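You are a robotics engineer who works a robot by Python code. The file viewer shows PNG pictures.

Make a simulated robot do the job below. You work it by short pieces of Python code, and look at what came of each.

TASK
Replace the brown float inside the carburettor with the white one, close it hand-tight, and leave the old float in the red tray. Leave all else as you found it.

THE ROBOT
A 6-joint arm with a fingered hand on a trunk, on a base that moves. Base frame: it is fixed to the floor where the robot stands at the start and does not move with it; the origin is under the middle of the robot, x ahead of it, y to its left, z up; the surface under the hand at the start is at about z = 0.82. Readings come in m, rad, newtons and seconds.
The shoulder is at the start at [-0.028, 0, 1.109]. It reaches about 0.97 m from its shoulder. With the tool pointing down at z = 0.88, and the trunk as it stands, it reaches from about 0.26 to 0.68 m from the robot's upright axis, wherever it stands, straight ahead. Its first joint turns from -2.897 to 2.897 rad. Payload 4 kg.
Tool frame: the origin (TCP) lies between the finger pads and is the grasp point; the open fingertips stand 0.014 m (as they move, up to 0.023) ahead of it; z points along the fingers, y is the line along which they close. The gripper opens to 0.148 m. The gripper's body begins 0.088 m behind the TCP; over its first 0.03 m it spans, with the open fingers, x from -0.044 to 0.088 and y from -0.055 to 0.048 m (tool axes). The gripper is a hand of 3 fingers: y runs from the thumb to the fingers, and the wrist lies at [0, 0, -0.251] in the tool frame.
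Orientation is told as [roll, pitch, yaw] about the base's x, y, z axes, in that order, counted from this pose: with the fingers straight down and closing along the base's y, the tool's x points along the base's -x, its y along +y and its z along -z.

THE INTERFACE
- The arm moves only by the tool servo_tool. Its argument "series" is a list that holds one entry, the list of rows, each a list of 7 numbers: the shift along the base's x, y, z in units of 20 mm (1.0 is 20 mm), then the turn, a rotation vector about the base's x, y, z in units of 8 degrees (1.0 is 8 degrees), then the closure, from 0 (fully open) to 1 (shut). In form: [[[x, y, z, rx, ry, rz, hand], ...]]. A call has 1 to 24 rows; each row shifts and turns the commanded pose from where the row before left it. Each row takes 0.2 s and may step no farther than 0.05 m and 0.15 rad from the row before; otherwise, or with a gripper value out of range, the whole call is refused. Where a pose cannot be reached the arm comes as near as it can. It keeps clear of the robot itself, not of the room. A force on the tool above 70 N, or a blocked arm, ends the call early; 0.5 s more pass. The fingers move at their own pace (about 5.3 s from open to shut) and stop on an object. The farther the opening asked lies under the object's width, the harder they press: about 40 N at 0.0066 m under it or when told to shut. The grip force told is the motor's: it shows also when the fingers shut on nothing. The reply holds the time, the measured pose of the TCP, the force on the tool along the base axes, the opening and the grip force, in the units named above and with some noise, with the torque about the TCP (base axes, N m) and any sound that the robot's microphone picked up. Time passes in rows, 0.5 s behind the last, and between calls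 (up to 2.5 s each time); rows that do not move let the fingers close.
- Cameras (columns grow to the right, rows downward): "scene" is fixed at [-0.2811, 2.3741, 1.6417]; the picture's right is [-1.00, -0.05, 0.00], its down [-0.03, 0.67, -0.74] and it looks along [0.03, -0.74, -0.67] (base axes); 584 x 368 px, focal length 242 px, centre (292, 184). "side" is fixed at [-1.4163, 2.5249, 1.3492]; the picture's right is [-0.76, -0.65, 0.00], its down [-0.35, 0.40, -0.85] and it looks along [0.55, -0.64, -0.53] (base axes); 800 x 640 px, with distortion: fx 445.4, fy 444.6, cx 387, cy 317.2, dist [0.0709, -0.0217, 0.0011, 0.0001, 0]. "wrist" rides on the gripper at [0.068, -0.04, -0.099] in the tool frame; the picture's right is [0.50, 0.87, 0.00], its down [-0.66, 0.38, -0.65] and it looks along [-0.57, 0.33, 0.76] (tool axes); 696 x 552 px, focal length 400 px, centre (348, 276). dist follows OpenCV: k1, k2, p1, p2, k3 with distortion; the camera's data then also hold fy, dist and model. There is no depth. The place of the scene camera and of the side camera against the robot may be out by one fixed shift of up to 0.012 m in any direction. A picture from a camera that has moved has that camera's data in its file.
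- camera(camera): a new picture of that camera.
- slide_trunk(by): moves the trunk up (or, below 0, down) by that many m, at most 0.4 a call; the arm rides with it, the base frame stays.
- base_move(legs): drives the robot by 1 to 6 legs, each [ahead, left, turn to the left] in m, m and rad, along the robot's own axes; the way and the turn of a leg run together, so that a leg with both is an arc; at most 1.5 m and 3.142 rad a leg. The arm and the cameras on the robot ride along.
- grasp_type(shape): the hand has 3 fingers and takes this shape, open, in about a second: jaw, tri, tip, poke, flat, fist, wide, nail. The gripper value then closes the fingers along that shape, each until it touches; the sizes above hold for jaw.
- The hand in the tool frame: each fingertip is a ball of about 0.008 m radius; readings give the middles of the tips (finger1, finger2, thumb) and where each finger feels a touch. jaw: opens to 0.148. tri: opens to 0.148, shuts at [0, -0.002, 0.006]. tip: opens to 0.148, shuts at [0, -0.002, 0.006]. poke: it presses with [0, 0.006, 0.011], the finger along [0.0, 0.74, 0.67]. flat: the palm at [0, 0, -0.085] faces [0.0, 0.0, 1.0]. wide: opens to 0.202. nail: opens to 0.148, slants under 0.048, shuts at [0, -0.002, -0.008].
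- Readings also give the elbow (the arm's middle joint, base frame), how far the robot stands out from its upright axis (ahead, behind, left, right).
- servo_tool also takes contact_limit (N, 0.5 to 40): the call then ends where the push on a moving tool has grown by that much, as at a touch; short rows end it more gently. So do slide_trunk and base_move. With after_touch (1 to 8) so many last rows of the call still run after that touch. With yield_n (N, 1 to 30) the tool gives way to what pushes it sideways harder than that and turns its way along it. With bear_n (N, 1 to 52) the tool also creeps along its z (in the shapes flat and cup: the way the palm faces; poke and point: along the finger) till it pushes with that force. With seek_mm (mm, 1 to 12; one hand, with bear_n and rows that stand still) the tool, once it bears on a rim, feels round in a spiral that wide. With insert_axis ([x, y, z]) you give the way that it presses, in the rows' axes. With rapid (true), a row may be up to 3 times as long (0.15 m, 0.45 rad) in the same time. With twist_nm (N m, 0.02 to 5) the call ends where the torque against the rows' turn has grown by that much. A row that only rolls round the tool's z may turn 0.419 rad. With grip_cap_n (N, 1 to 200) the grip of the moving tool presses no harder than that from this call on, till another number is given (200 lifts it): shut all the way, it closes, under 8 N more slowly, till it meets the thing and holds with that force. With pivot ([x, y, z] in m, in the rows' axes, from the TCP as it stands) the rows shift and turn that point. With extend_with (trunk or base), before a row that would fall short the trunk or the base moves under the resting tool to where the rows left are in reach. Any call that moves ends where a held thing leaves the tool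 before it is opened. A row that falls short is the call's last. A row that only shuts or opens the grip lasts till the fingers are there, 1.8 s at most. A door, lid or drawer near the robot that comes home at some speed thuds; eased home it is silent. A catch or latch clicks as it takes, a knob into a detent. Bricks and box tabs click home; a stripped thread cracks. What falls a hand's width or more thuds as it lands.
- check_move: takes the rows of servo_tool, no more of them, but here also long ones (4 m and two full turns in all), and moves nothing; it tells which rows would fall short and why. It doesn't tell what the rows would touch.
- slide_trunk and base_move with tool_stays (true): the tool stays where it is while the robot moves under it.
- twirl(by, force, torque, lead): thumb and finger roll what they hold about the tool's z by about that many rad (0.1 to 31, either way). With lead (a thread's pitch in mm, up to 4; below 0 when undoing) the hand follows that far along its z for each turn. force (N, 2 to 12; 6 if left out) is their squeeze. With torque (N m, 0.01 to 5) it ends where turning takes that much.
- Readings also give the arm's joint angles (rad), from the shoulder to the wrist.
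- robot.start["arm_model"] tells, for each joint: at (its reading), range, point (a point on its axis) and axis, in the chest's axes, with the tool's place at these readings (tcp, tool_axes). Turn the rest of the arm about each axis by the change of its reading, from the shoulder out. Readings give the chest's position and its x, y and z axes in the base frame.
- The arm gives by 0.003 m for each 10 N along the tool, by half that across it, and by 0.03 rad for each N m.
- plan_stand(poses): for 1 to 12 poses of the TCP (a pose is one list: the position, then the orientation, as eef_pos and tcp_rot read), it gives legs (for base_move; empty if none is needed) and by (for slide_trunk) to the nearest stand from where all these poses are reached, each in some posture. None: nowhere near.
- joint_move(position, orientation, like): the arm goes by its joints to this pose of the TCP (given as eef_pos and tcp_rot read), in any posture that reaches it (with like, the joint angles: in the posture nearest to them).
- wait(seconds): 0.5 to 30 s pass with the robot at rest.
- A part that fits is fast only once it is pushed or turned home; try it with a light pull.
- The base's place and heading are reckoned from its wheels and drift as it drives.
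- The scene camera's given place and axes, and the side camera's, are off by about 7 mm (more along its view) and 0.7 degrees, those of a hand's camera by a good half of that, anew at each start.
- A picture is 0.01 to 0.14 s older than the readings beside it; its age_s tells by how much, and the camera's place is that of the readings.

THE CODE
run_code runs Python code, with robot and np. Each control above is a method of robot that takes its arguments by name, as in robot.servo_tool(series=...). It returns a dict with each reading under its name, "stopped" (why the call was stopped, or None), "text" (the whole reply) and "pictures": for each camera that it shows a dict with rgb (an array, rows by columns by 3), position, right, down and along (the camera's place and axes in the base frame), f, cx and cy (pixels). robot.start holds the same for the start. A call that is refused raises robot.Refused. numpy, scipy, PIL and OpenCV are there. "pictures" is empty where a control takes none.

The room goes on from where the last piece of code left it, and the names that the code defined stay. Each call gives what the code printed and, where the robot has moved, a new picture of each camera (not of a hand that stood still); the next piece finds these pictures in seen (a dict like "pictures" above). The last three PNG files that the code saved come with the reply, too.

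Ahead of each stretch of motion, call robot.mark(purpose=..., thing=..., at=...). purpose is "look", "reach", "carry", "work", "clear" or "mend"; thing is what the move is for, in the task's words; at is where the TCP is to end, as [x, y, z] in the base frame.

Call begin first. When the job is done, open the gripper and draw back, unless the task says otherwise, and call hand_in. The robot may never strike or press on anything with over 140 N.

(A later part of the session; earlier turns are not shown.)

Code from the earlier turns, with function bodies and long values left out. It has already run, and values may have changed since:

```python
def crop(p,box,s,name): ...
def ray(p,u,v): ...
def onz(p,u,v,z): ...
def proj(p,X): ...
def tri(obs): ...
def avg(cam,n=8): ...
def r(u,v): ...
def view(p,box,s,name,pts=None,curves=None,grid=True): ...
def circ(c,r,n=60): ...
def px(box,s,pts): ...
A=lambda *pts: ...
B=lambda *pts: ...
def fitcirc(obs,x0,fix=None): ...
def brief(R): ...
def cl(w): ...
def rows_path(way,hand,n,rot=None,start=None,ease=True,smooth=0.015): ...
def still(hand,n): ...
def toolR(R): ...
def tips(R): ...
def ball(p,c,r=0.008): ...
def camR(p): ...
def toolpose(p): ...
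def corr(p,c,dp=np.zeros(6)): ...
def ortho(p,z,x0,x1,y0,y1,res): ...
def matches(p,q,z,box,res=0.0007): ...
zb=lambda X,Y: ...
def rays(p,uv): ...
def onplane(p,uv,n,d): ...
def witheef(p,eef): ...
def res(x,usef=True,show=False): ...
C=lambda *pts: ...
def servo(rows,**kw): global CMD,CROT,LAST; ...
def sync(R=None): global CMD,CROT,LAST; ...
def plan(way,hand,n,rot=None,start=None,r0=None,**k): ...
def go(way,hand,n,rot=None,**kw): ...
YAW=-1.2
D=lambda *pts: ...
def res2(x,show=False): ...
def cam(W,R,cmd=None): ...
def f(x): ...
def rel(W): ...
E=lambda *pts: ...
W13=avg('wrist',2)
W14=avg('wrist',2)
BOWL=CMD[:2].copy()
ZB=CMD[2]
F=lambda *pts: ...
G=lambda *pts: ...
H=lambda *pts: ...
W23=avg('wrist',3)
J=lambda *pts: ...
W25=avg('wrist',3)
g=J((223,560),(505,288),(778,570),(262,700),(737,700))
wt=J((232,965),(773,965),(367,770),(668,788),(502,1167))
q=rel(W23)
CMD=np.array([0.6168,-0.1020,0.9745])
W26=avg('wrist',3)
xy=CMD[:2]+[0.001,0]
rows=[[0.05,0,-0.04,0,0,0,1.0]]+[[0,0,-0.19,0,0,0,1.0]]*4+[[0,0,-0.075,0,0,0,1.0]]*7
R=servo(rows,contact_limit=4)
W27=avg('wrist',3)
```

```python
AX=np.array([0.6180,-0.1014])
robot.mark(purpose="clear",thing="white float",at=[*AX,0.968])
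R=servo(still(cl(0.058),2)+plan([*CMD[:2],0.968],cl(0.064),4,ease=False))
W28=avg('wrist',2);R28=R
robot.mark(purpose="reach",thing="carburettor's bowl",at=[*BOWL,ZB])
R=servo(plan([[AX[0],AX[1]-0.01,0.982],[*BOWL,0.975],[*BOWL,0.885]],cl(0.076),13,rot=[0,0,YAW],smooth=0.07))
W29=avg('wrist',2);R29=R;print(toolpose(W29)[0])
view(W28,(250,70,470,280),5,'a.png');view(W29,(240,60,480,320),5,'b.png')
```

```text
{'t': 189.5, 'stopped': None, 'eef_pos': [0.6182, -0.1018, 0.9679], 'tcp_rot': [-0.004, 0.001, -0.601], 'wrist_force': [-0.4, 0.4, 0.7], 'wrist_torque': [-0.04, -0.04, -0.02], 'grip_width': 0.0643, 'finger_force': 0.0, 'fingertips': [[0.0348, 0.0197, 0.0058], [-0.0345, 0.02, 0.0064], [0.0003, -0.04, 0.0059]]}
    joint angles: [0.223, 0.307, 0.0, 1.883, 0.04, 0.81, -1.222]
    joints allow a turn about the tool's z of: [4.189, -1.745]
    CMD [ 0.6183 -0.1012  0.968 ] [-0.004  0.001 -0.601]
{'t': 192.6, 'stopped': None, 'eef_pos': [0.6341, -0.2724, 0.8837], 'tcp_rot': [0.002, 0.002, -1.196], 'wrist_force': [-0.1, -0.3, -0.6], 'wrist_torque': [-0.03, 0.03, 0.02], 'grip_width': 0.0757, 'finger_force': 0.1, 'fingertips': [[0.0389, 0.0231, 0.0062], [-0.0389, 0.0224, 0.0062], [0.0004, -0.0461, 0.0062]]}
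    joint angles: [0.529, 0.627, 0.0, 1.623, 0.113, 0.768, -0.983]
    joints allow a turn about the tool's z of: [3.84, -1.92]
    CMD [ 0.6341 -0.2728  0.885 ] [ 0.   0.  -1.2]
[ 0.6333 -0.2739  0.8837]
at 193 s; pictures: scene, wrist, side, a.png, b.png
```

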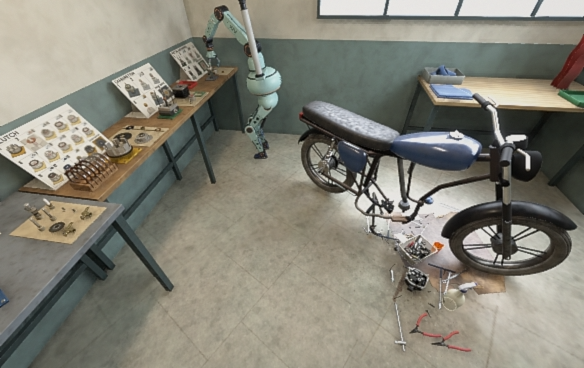

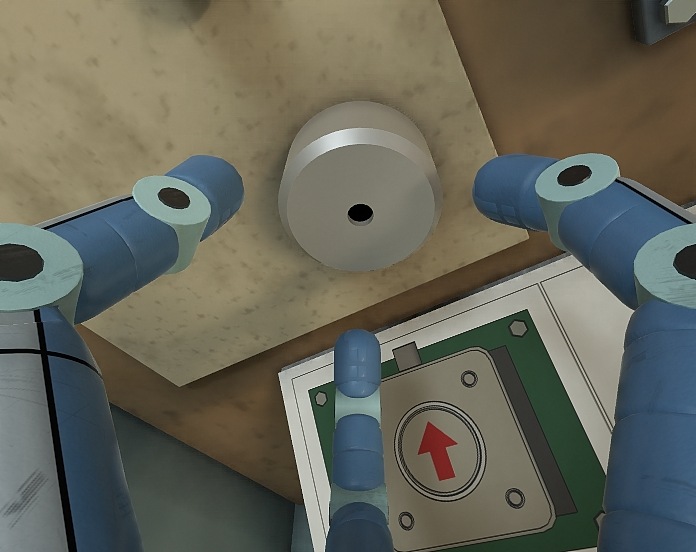

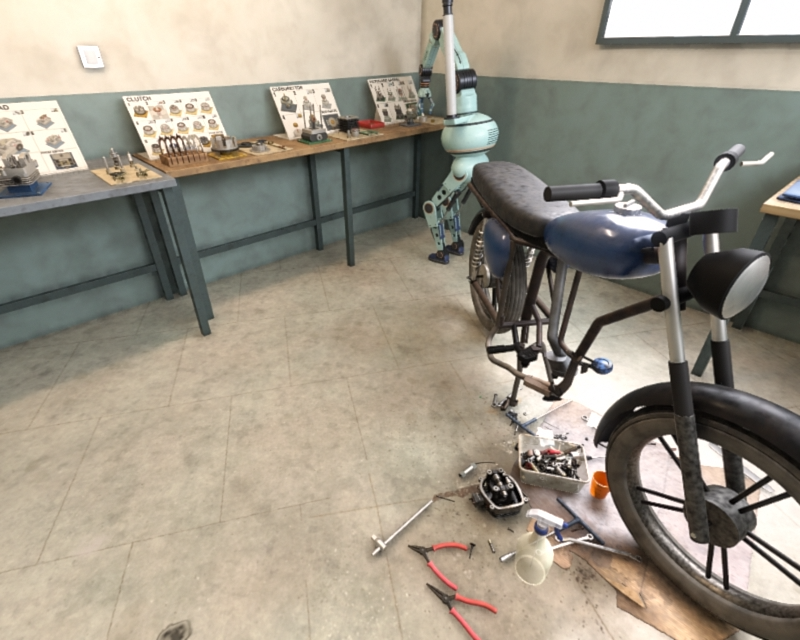

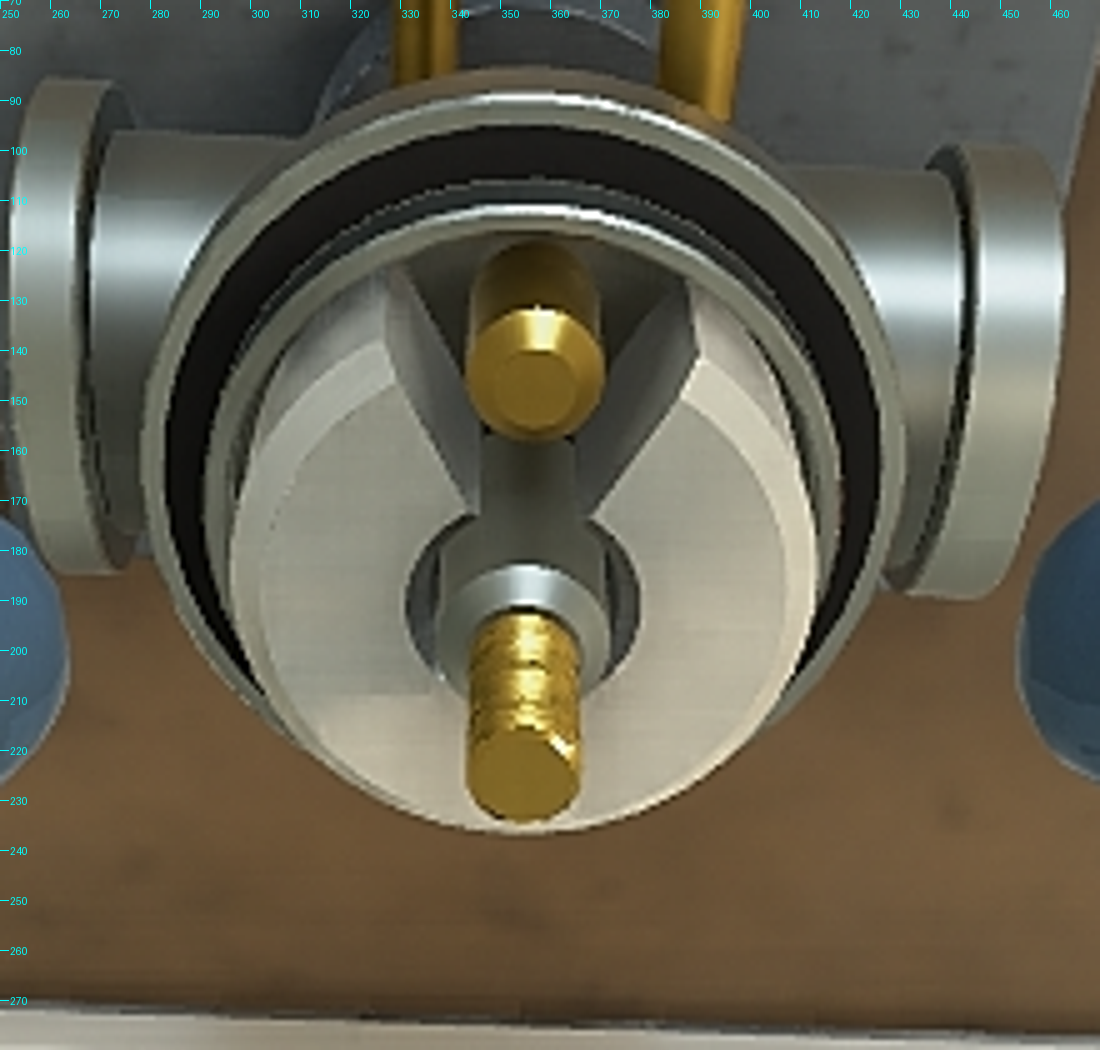

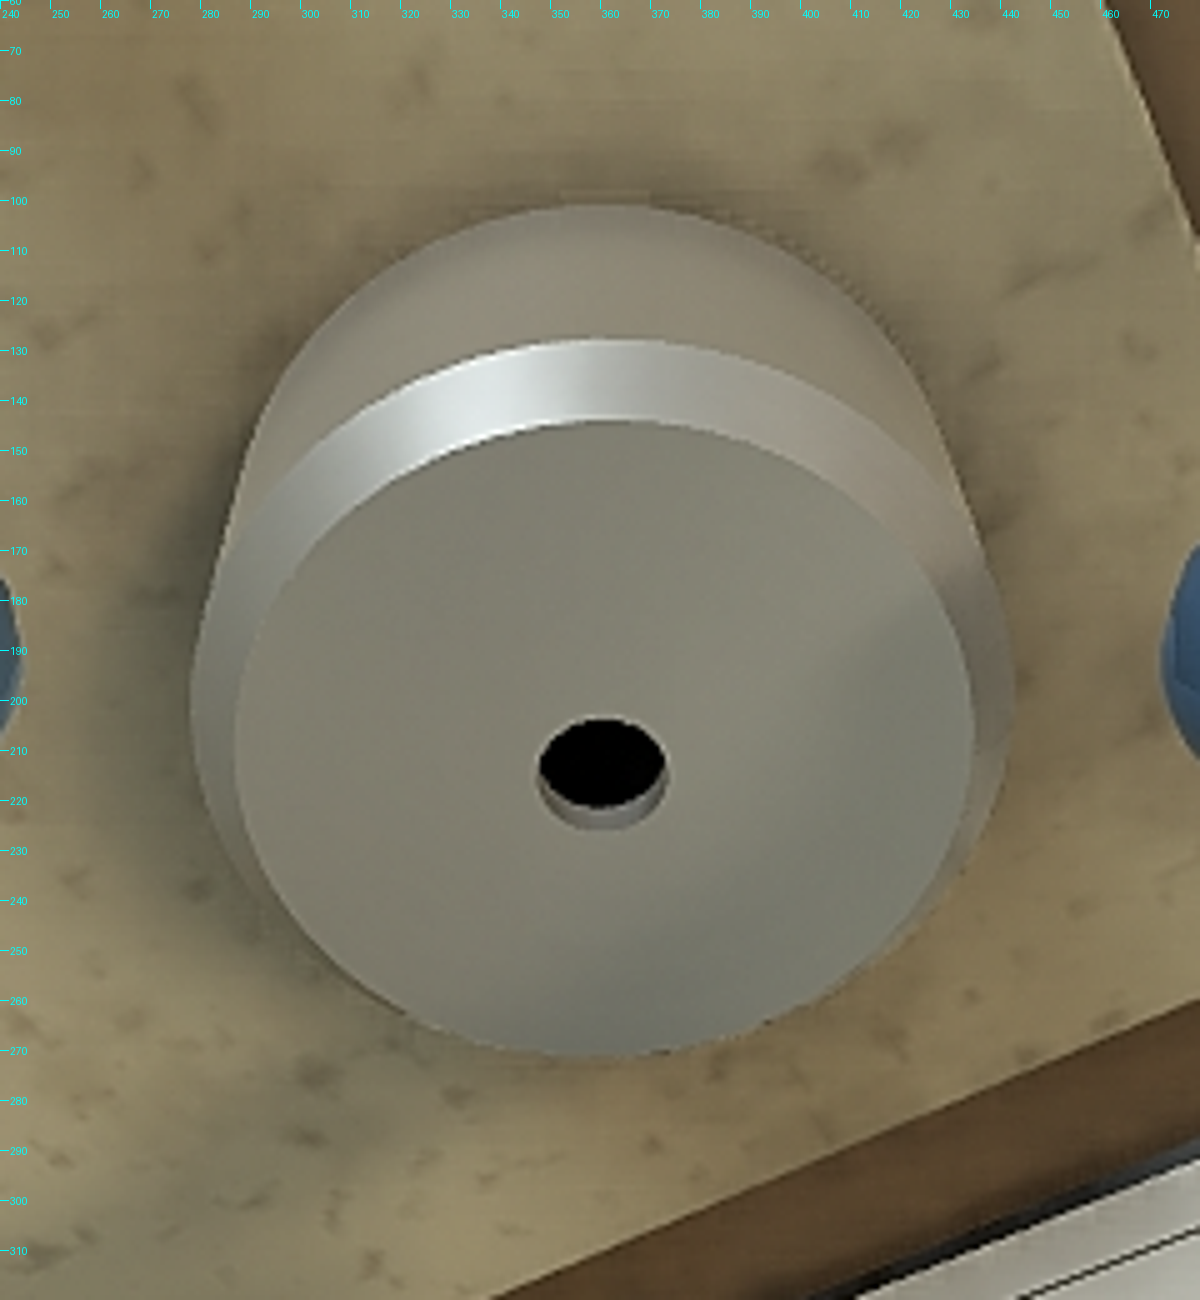

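```python
CMD=np.array([0.6338,-0.2730,0.884])
c,sd=fitcirc([(rel(W29),E((234,740),(610,420),(975,740),(600,1056)))],[0,0,-.03,.0261],{2:-0.0283});print(c,sd)
tgt=np.r_[CMD[:2]+c[:2],0.847]
R=servo(plan(tgt,cl(0.074),6),contact_limit=5)
if not R['stopped']:
    R=servo(still(1.0,3),grip_cap_n=12)
    if R['grip_width']>0.05:
        robot.mark(purpose="carry",thing="carburettor's bowl",at=[*AX,0.9264])
        R=servo(plan([[*CMD[:2],0.99],[*AX,0.99],[*AX,0.976]],1.0,16,rot=[0,0,YAW],smooth=0.06))
W30=avg('wrist',3);R30=R;print(toolpose(W30)[0])
view(W30,(230,20,490,360),4,'a.png')
```

```text
[ 0.0013  0.001  -0.0283  0.0265] 4.049302483388048e-05
{'t': 194.5, 'stopped': None, 'eef_pos': [0.6364, -0.2727, 0.8479], 'tcp_rot': [0.002, 0.002, -1.196], 'wrist_force': [0.1, 0.4, 0.5], 'wrist_torque': [-0.01, -0.01, 0.03], 'grip_width': 0.0742, 'finger_force': 0.0, 'fingertips': [[0.0389, 0.0231, 0.0062], [-0.0385, 0.0217, 0.0062], [0.0, -0.0445, 0.0061]]}
    joint angles: [0.518, 0.689, 0.0, 1.62, 0.119, 0.705, -0.983]
    joints allow a turn about the tool's z of: [4.014, -1.92]
    CMD [ 0.6351 -0.272   0.847 ] [ 0.   0.  -1.2]
{'t': 196.3, 'stopped': None, 'eef_pos': [0.6364, -0.2728, 0.848], 'tcp_rot': [0.004, 0.002, -1.196], 'wrist_force': [-0.5, -0.1, -0.1], 'wrist_torque': [-0.04, 0.02, -0.04], 'grip_width': 0.0551, 'finger_force': 11.9, 'fingertips': [[0.0311, 0.0182, 0.0058], [-0.0285, 0.0165, 0.0055], [0.0, -0.0348, 0.0055]]}
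    mean force: [-0.22, -0.05, 0.06]
    touch: [[0.0271, 0.0152, 0.0063], [-0.0253, 0.0137, 0.006], [0.0013, -0.0292, 0.0047]]
    joint angles: [0.518, 0.689, 0.0, 1.621, 0.119, 0.705, -0.983]
    joints allow a turn about the tool's z of: [4.014, -1.92]
    CMD [ 0.6351 -0.272   0.847 ] [ 0.   0.  -1.2]
{'t': 199.9, 'stopped': None, 'eef_pos': [0.6183, -0.0995, 0.9755], 'tcp_rot': [0.002, 0.0, -1.196], 'wrist_force': [0.3, -0.5, -0.3], 'wrist_torque': [-0.01, 0.0, 0.0], 'grip_width': 0.0551, 'finger_force': 11.9, 'fingertips': [[0.0311, 0.0182, 0.0058], [-0.0285, 0.0169, 0.0046], [0.0, -0.0348, 0.0055]]}
    touch: [[0.0271, 0.0159, 0.0068], [-0.0239, 0.0153, 0.0051], [0.0014, -0.0297, 0.0051]]
    joint angles: [0.225, 0.291, 0.0, 1.881, 0.049, 0.824, -0.634]
    joints allow a turn about the tool's z of: [3.665, -2.269]
    CMD [ 0.618  -0.1014  0.976 ] [ 0.   0.  -1.2]
[ 0.6177 -0.1007  0.9769]
at 200 s; pictures: scene, wrist, side, a.png
```

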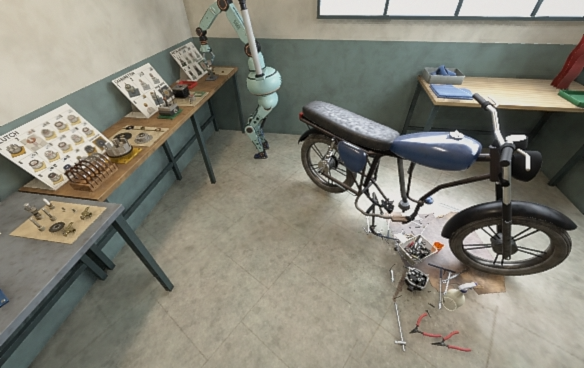

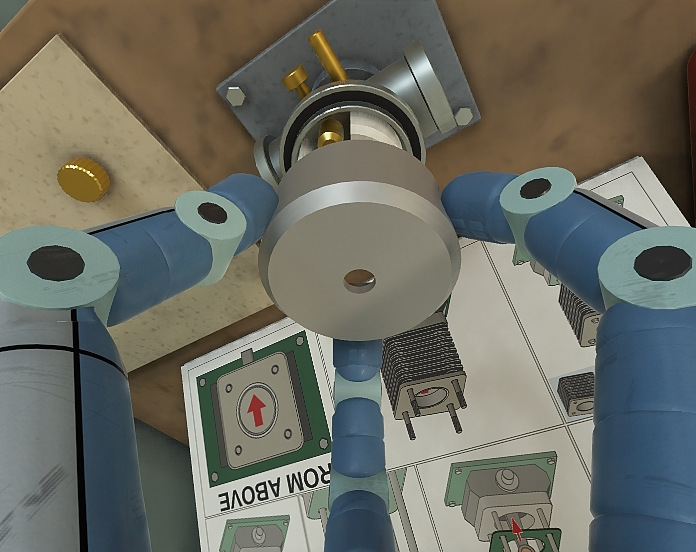

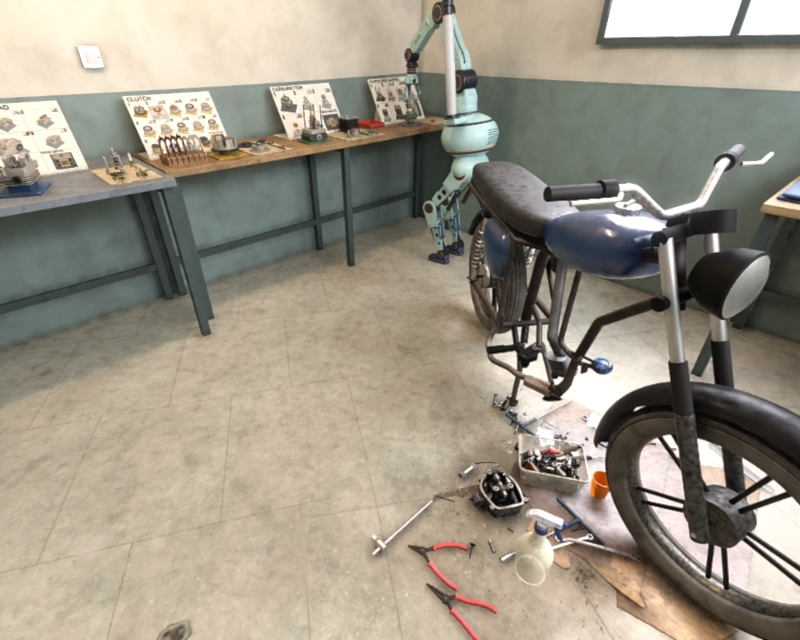

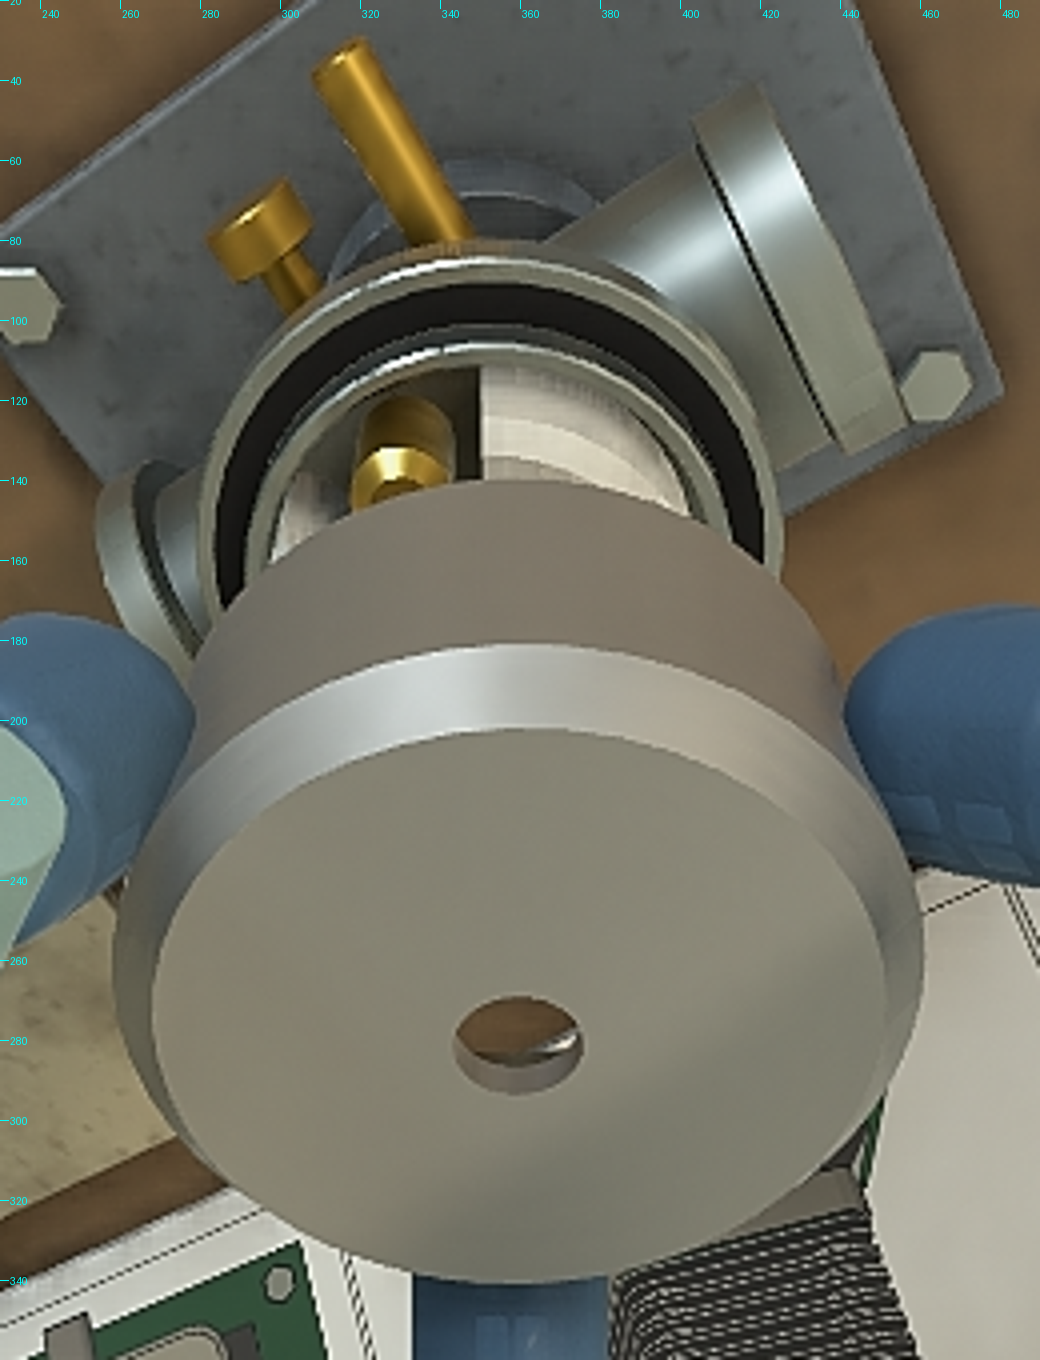

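```python
q=rel(W30)
g=J((214,550),(490,282),(765,550),(300,358),(690,368))
for zz in(.9755,.9765,.9775): print('gasket',fitcirc([(q,g)],[0,0,-.07,.0304],{2:.9041-zz}))
print(fitcirc([(q,g)],[0,0,-.07,.0304],{3:.0308}))
bt=J((152,1005),(887,1005),(530,727),(520,1284))
print('bowl',fitcirc([(q,bt)],[0,0,0,.026],{3:.0265}),fitcirc([(q,bt)],[0,0,0,.026],{2:.0078}))
print('hole',fitcirc([(q,J((453,1045),(586,1045),(520,995),(518,1095)))],[0,0,0,.005],{2:.0078}))
print('bowl foot',fitcirc([(q,J((515,479),(223,608),(770,566),(350,514)))],[0,0,0,.03],{2:-.0225}))
q=rel(W14)
print('ref gasket',fitcirc([(q,J((239,520),(505,262),(771,525)))],[0,0,-.07,.0304],{2:.9041-.9848}))
print('ref bowl',fitcirc([(q,J((144,1020),(881,1020),(520,746),(510,1301)))],[0,0,0,.026],{3:.0265}))
q=rel(W13);K=lambda *pts:px((230,100),4.5,pts)
print('ref bowl13',fitcirc([(q,K((161,790),(986,790),(580,490),(575,1106)))],[0,0,0,.026],{3:.0265}),'stud',onz(q,*K((588,967))[0],.0188))
```

```text
gasket (array([-0.0001, -0.0013, -0.0714,  0.0303]), np.float64(0.0001366336665188109))
gasket (array([ 0.0003, -0.0015, -0.0724,  0.0305]), np.float64(0.00013745613836261698))
gasket (array([ 0.0007, -0.0018, -0.0734,  0.0306]), np.float64(0.00013827861038036448))
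(array([ 0.001 , -0.0021, -0.0743,  0.0308]), np.float64(0.0001390038602784484))
bowl (array([0.0002, 0.0003, 0.0081, 0.0265]), np.float64(6.348369998090852e-05)) (array([0.0004, 0.0001, 0.0078, 0.0266]), np.float64(6.373684404776843e-05))
hole (array([0.0004, 0.0003, 0.0078, 0.0049]), np.float64(1.8137155985437365e-05))
bowl foot (array([ 0.0014, -0.0004, -0.0225,  0.0312]), np.float64(1.7304205982878732e-05))
ref gasket (array([ 0.0013, -0.0006, -0.0807,  0.0305]), np.float64(6.296386591634241e-09))
ref bowl (array([ 0.0004, -0.0005,  0.0093,  0.0265]), np.float64(8.1478503800609e-05))
ref bowl13 (array([ 0.001 , -0.0012,  0.0088,  0.0265]), np.float64(5.255910015895369e-06)) stud [ 0.0024 -0.0012  0.0188]
at 200 s; pictures: none, as the robot has not moved
```

```python
CMD=np.array([0.618,-0.1001,0.9762])
xy=CMD[:2]+[0.0,-0.0017]
R=servo(plan([[*xy,0.968],[*xy,0.9415]],1.0,7,smooth=0.003),contact_limit=3)
W31=avg('wrist',3);R31=R;print(toolpose(W31)[0])
view(W31,(230,100,490,360),4.5,'a.png');view(W31,(330,250,390,305),16,'b.png')
```

```text
{'t': 201.9, 'stopped': None, 'eef_pos': [0.6182, -0.1036, 0.9417], 'tcp_rot': [0.002, 0.002, -1.196], 'wrist_force': [-0.1, -1.0, -1.2], 'wrist_torque': [0.0, 0.02, 0.01], 'grip_width': 0.0552, 'finger_force': 12.1, 'fingertips': [[0.0311, 0.0182, 0.0058], [-0.0285, 0.0169, 0.0046], [0.0, -0.0348, 0.0055]]}
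    touch: [[0.0266, 0.015, 0.0063], [-0.0235, 0.0148, 0.0049], [0.0014, -0.0303, 0.0054]]
    joint angles: [0.227, 0.351, 0.0, 1.904, 0.054, 0.742, -0.642]
    joints allow a turn about the tool's z of: [3.665, -2.269]
    CMD [ 0.618  -0.1018  0.9415] [ 0.   0.  -1.2]
[ 0.6176 -0.1031  0.9429]
at 202 s; pictures: scene, wrist, side, a.png, b.png
```

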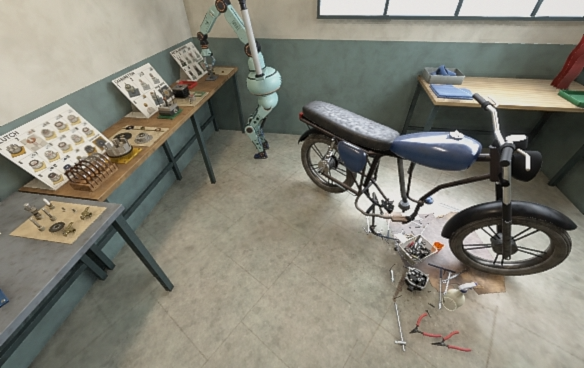

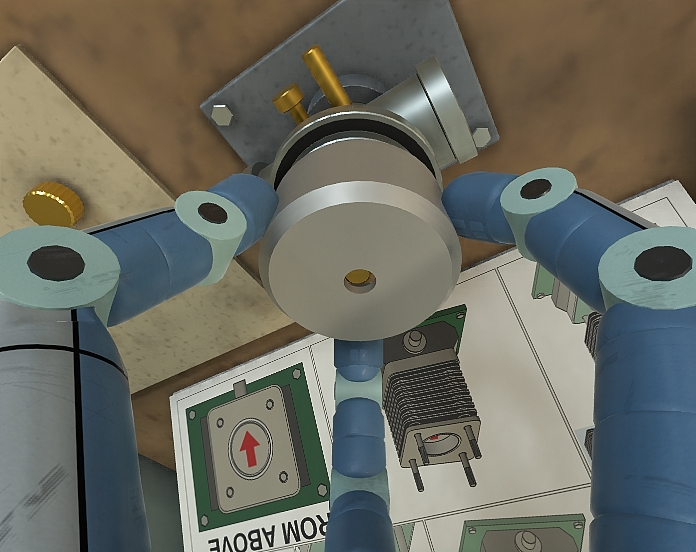

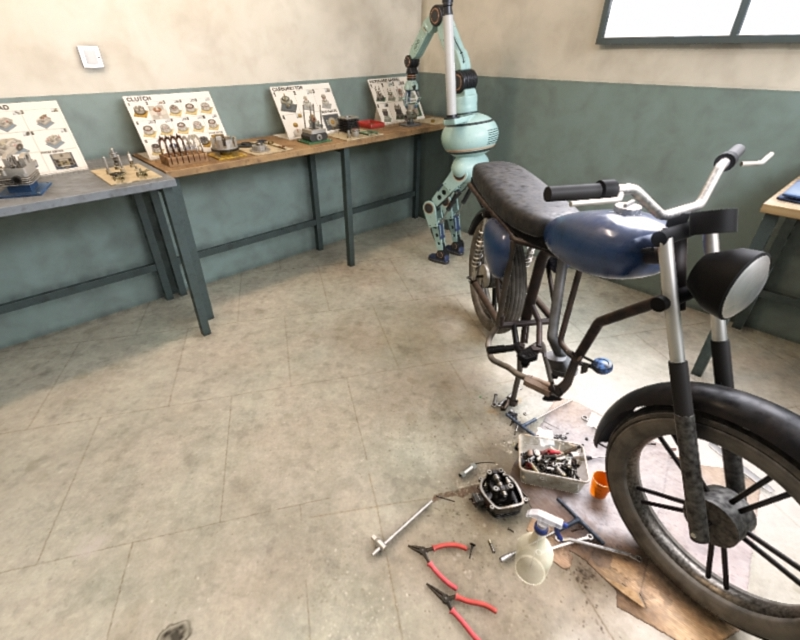

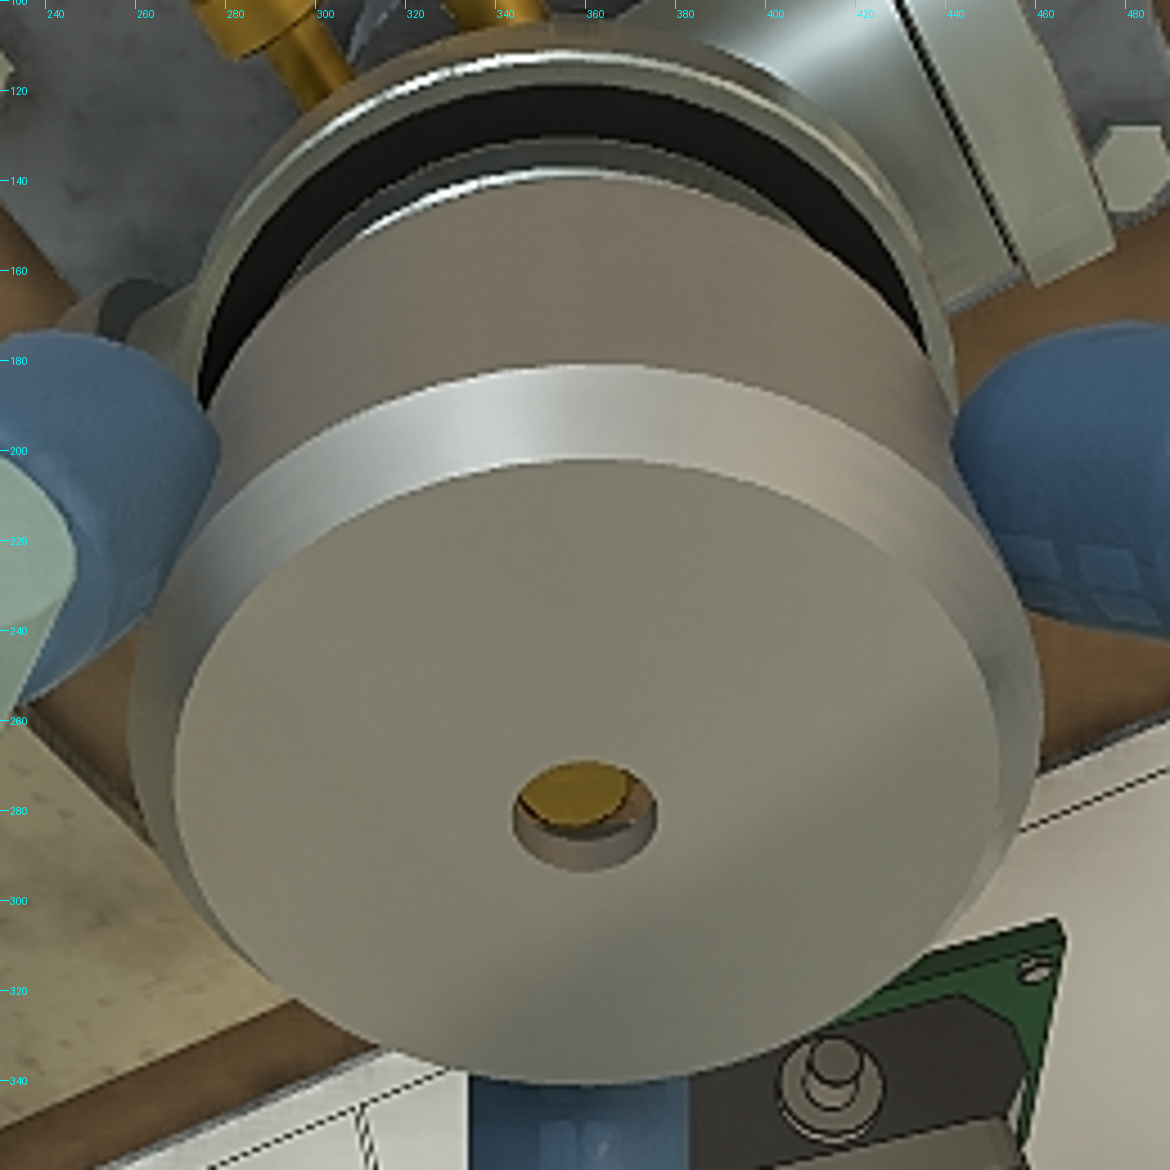

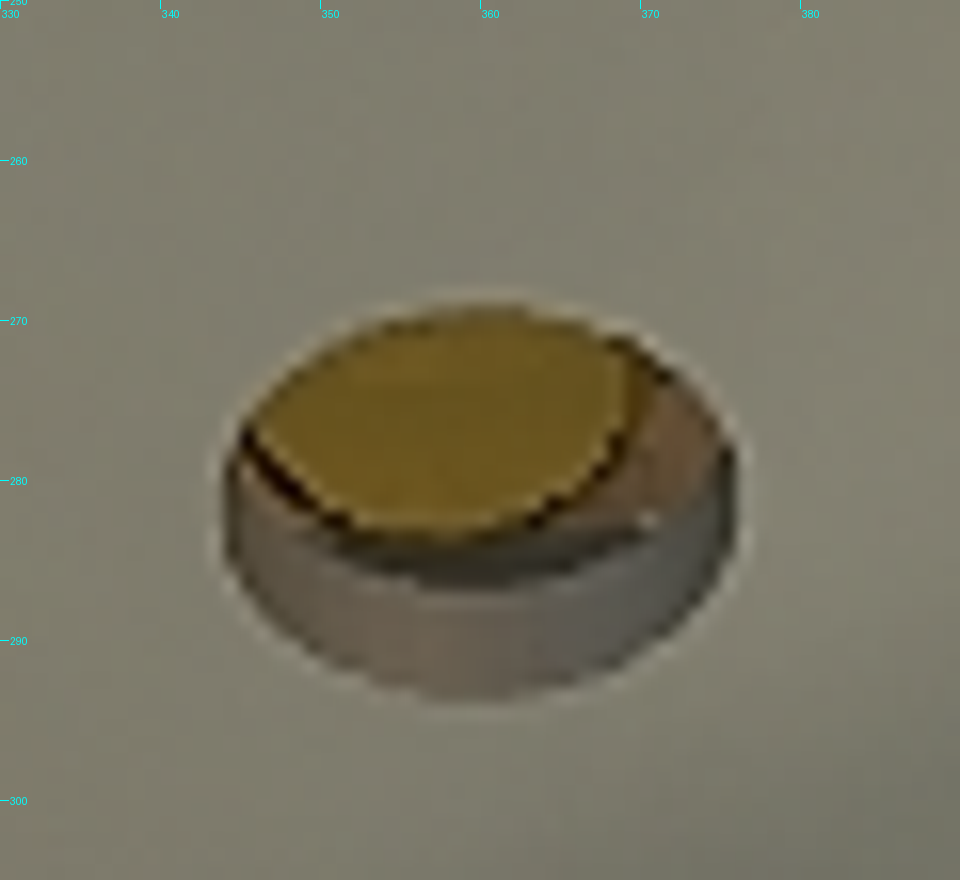

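```python
q=rel(W31);L=lambda *pts:px((330,250),16,pts)
for zz in(.9412,.9422): 
    print('stud',fitcirc([(q,L((630,390),(430,535),(250,432),(540,508),(330,510)))],[0,0,0,.0037],{2:.945-zz,3:.0038})[0],'gasket',fitcirc([(q,K((198,385),(570,85),(925,350),(300,190),(850,198)))],[0,0,0,.03],{2:.9041-zz})[0])
print('hole',fitcirc([(q,L((222,505),(742,500),(485,300),(475,703)))],[0,0,0,.005],{2:.0078})[0])
```

```text
stud [ 0.0003 -0.0006  0.0038  0.0038] gasket [-0.0005  0.0001 -0.0371  0.0304]
stud [ 0.001  -0.0011  0.0028  0.0038] gasket [-0.     -0.0002 -0.0381  0.0306]
hole [0.0005 0.0003 0.0078 0.0048]
at 202 s; pictures: none, as the robot has not moved
```

```python
rows=[[-0.02,-0.035,-0.04,0,0,0,1.0]]+[[0,0,-0.09,0,0,0,1.0]]*10
R=servo(rows,contact_limit=4)
W32=avg('wrist',3);R32=R;print(toolpose(W32)[0])
view(W32,(230,100,490,360),4.5,'a.png')
```

```text
{'t': 204.7, 'stopped': "stopped in row 11: the force on the tool changed by as much as was asked; the commanded pose now lies on the row's line, as far along as the tool got", 'eef_pos': [0.617, -0.1023, 0.9271], 'tcp_rot': [0.002, 0.002, -1.196], 'wrist_force': [-1.1, -0.6, 1.3], 'wrist_torque': [0.0, 0.02, -0.03], 'grip_width': 0.0553, 'finger_force': 12.1, 'fingertips': [[0.0293, 0.0184, 0.0059], [-0.0285, 0.0169, 0.0046], [0.0, -0.0348, 0.0055]]}
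    touch: [[0.0262, 0.0147, 0.0059], [-0.0244, 0.0147, 0.005], [0.0007, -0.0292, 0.0048]]
    joint angles: [0.229, 0.377, 0.0, 1.915, 0.058, 0.705, -0.648]
    joints allow a turn about the tool's z of: [3.665, -2.269]
    stopped in row 11: the force on the tool changed by as much as was asked; the commanded pose now lies on the row's line, as far along as the tool got
    CMD [ 0.6173 -0.1023  0.9275] [ 0.002  0.002 -1.196]
[ 0.6176 -0.1023  0.928 ]
at 205 s; pictures: scene, wrist, side, a.png
```

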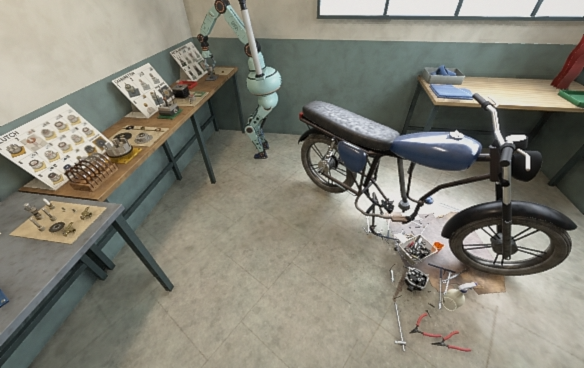

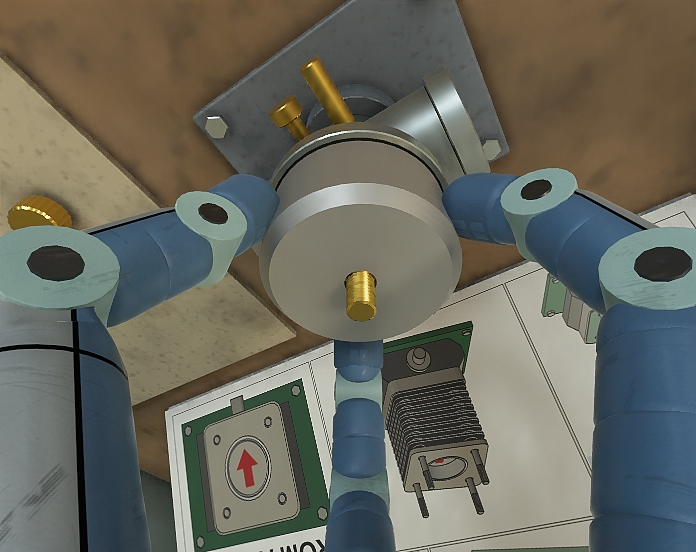

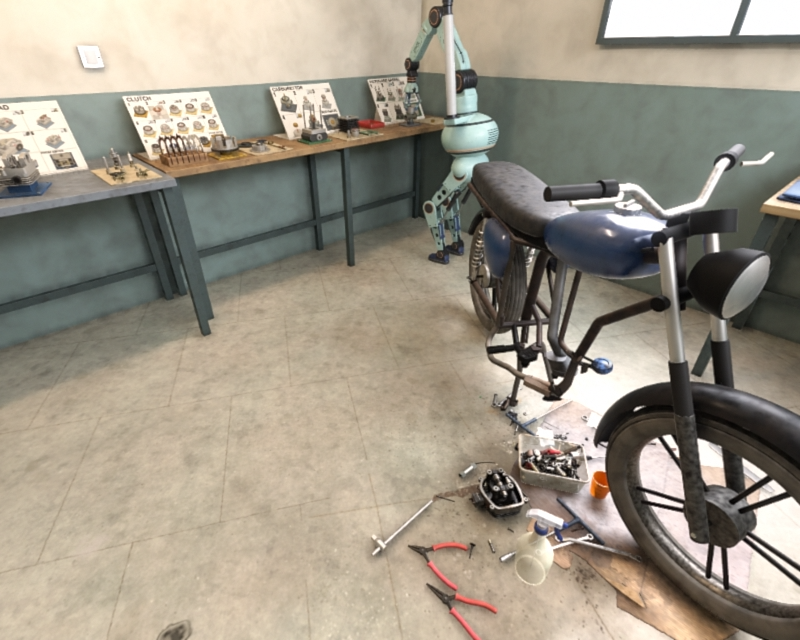

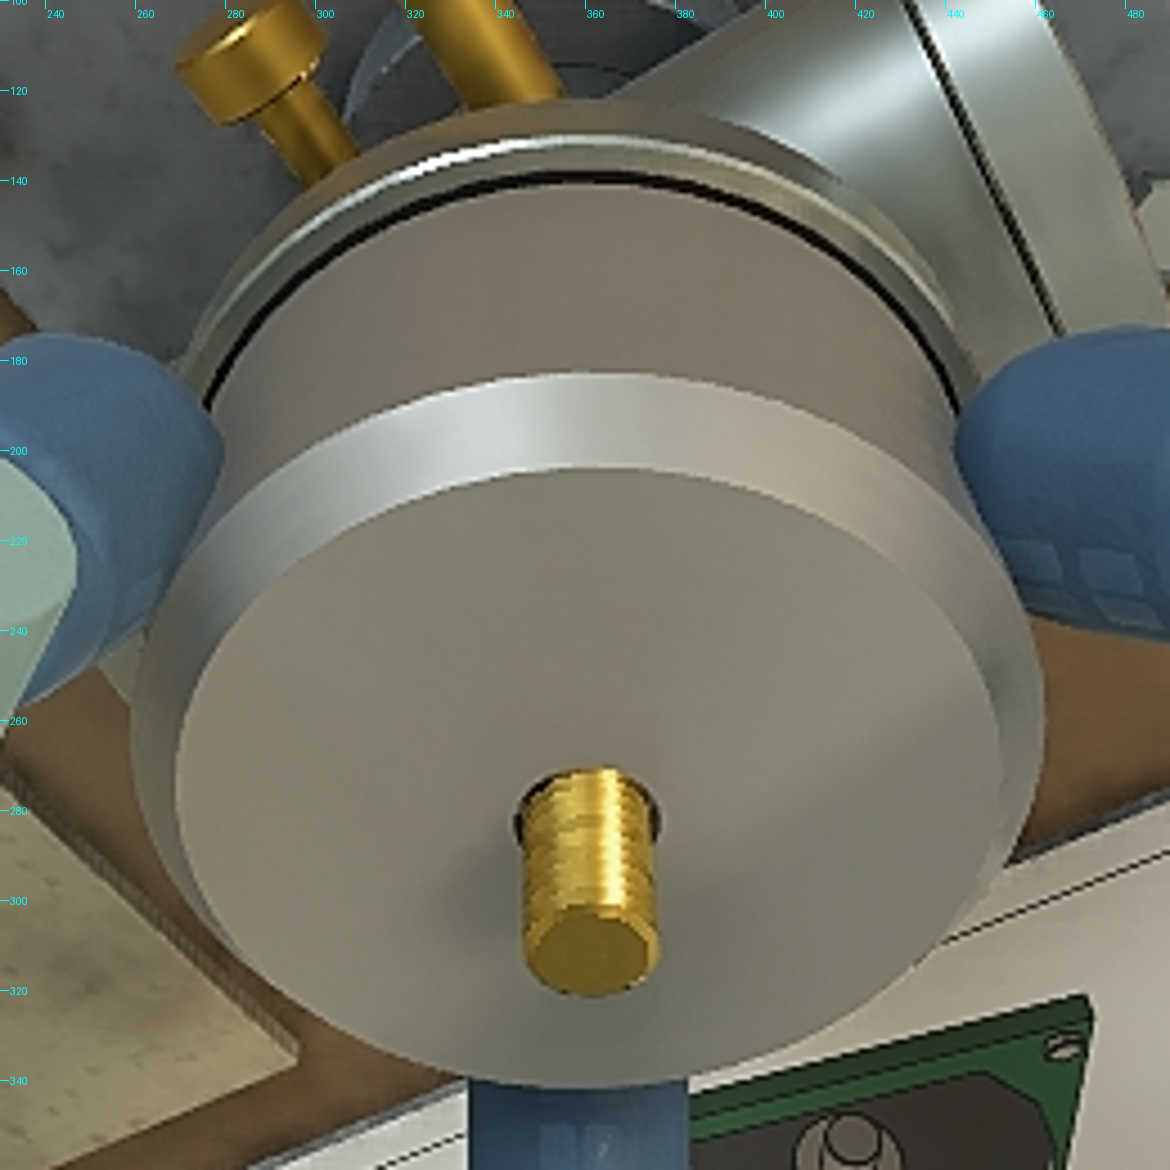

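```python
robot.mark(purpose="clear",thing="carburettor's bowl",at=[*AX,0.966])
R=servo(still(cl(0.074),2)+plan([*CMD[:2],0.966],cl(0.074),4,ease=False))
W33=avg('wrist',2);R33=R
NUT=np.array([0.5446,-0.2651])
robot.mark(purpose="reach",thing="carburettor's brass nut",at=[*NUT,0.8405])
R=servo(plan([[AX[0]-0.004,AX[1]-0.01,0.982],[*NUT,0.97],[*NUT,0.868]],cl(0.042),14,rot=[0,0,YAW],smooth=0.07))
W34=avg('wrist',2);R34=R;print(toolpose(W34)[0])
view(W33,(240,60,480,320),4,'a.png');view(W34,(290,140,430,280),8,'b.png')
```

```text
{'t': 207.0, 'stopped': None, 'eef_pos': [0.6197, -0.103, 0.9654], 'tcp_rot': [0.004, 0.002, -1.196], 'wrist_force': [-0.3, 0.3, 0.0], 'wrist_torque': [-0.02, -0.01, 0.03], 'grip_width': 0.0738, 'finger_force': 0.0, 'fingertips': [[0.0387, 0.0227, 0.0062], [-0.0389, 0.0233, 0.0056], [-0.0003, -0.0451, 0.0062]]}
    joint angles: [0.229, 0.311, 0.0, 1.887, 0.051, 0.798, -0.641]
    joints allow a turn about the tool's z of: [3.665, -2.269]
    CMD [ 0.6173 -0.1023  0.966 ] [ 0.002  0.002 -1.196]
{'t': 210.3, 'stopped': None, 'eef_pos': [0.5458, -0.2669, 0.8675], 'tcp_rot': [0.003, 0.005, -1.201], 'wrist_force': [0.4, 0.8, -0.9], 'wrist_torque': [-0.02, -0.03, 0.0], 'grip_width': 0.0417, 'finger_force': 0.0, 'fingertips': [[0.0249, 0.0142, 0.0055], [-0.0248, 0.014, 0.0056], [0.0001, -0.0298, 0.0064]]}
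    joint angles: [0.607, 0.517, 0.0, 1.934, 0.161, 0.578, -1.108]
    joints allow a turn about the tool's z of: [4.014, -1.92]
    CMD [ 0.5446 -0.2651  0.868 ] [ 0.   0.  -1.2]
[ 0.5441 -0.2661  0.8665]
at 210 s; pictures: scene, wrist, side, a.png, b.png
```

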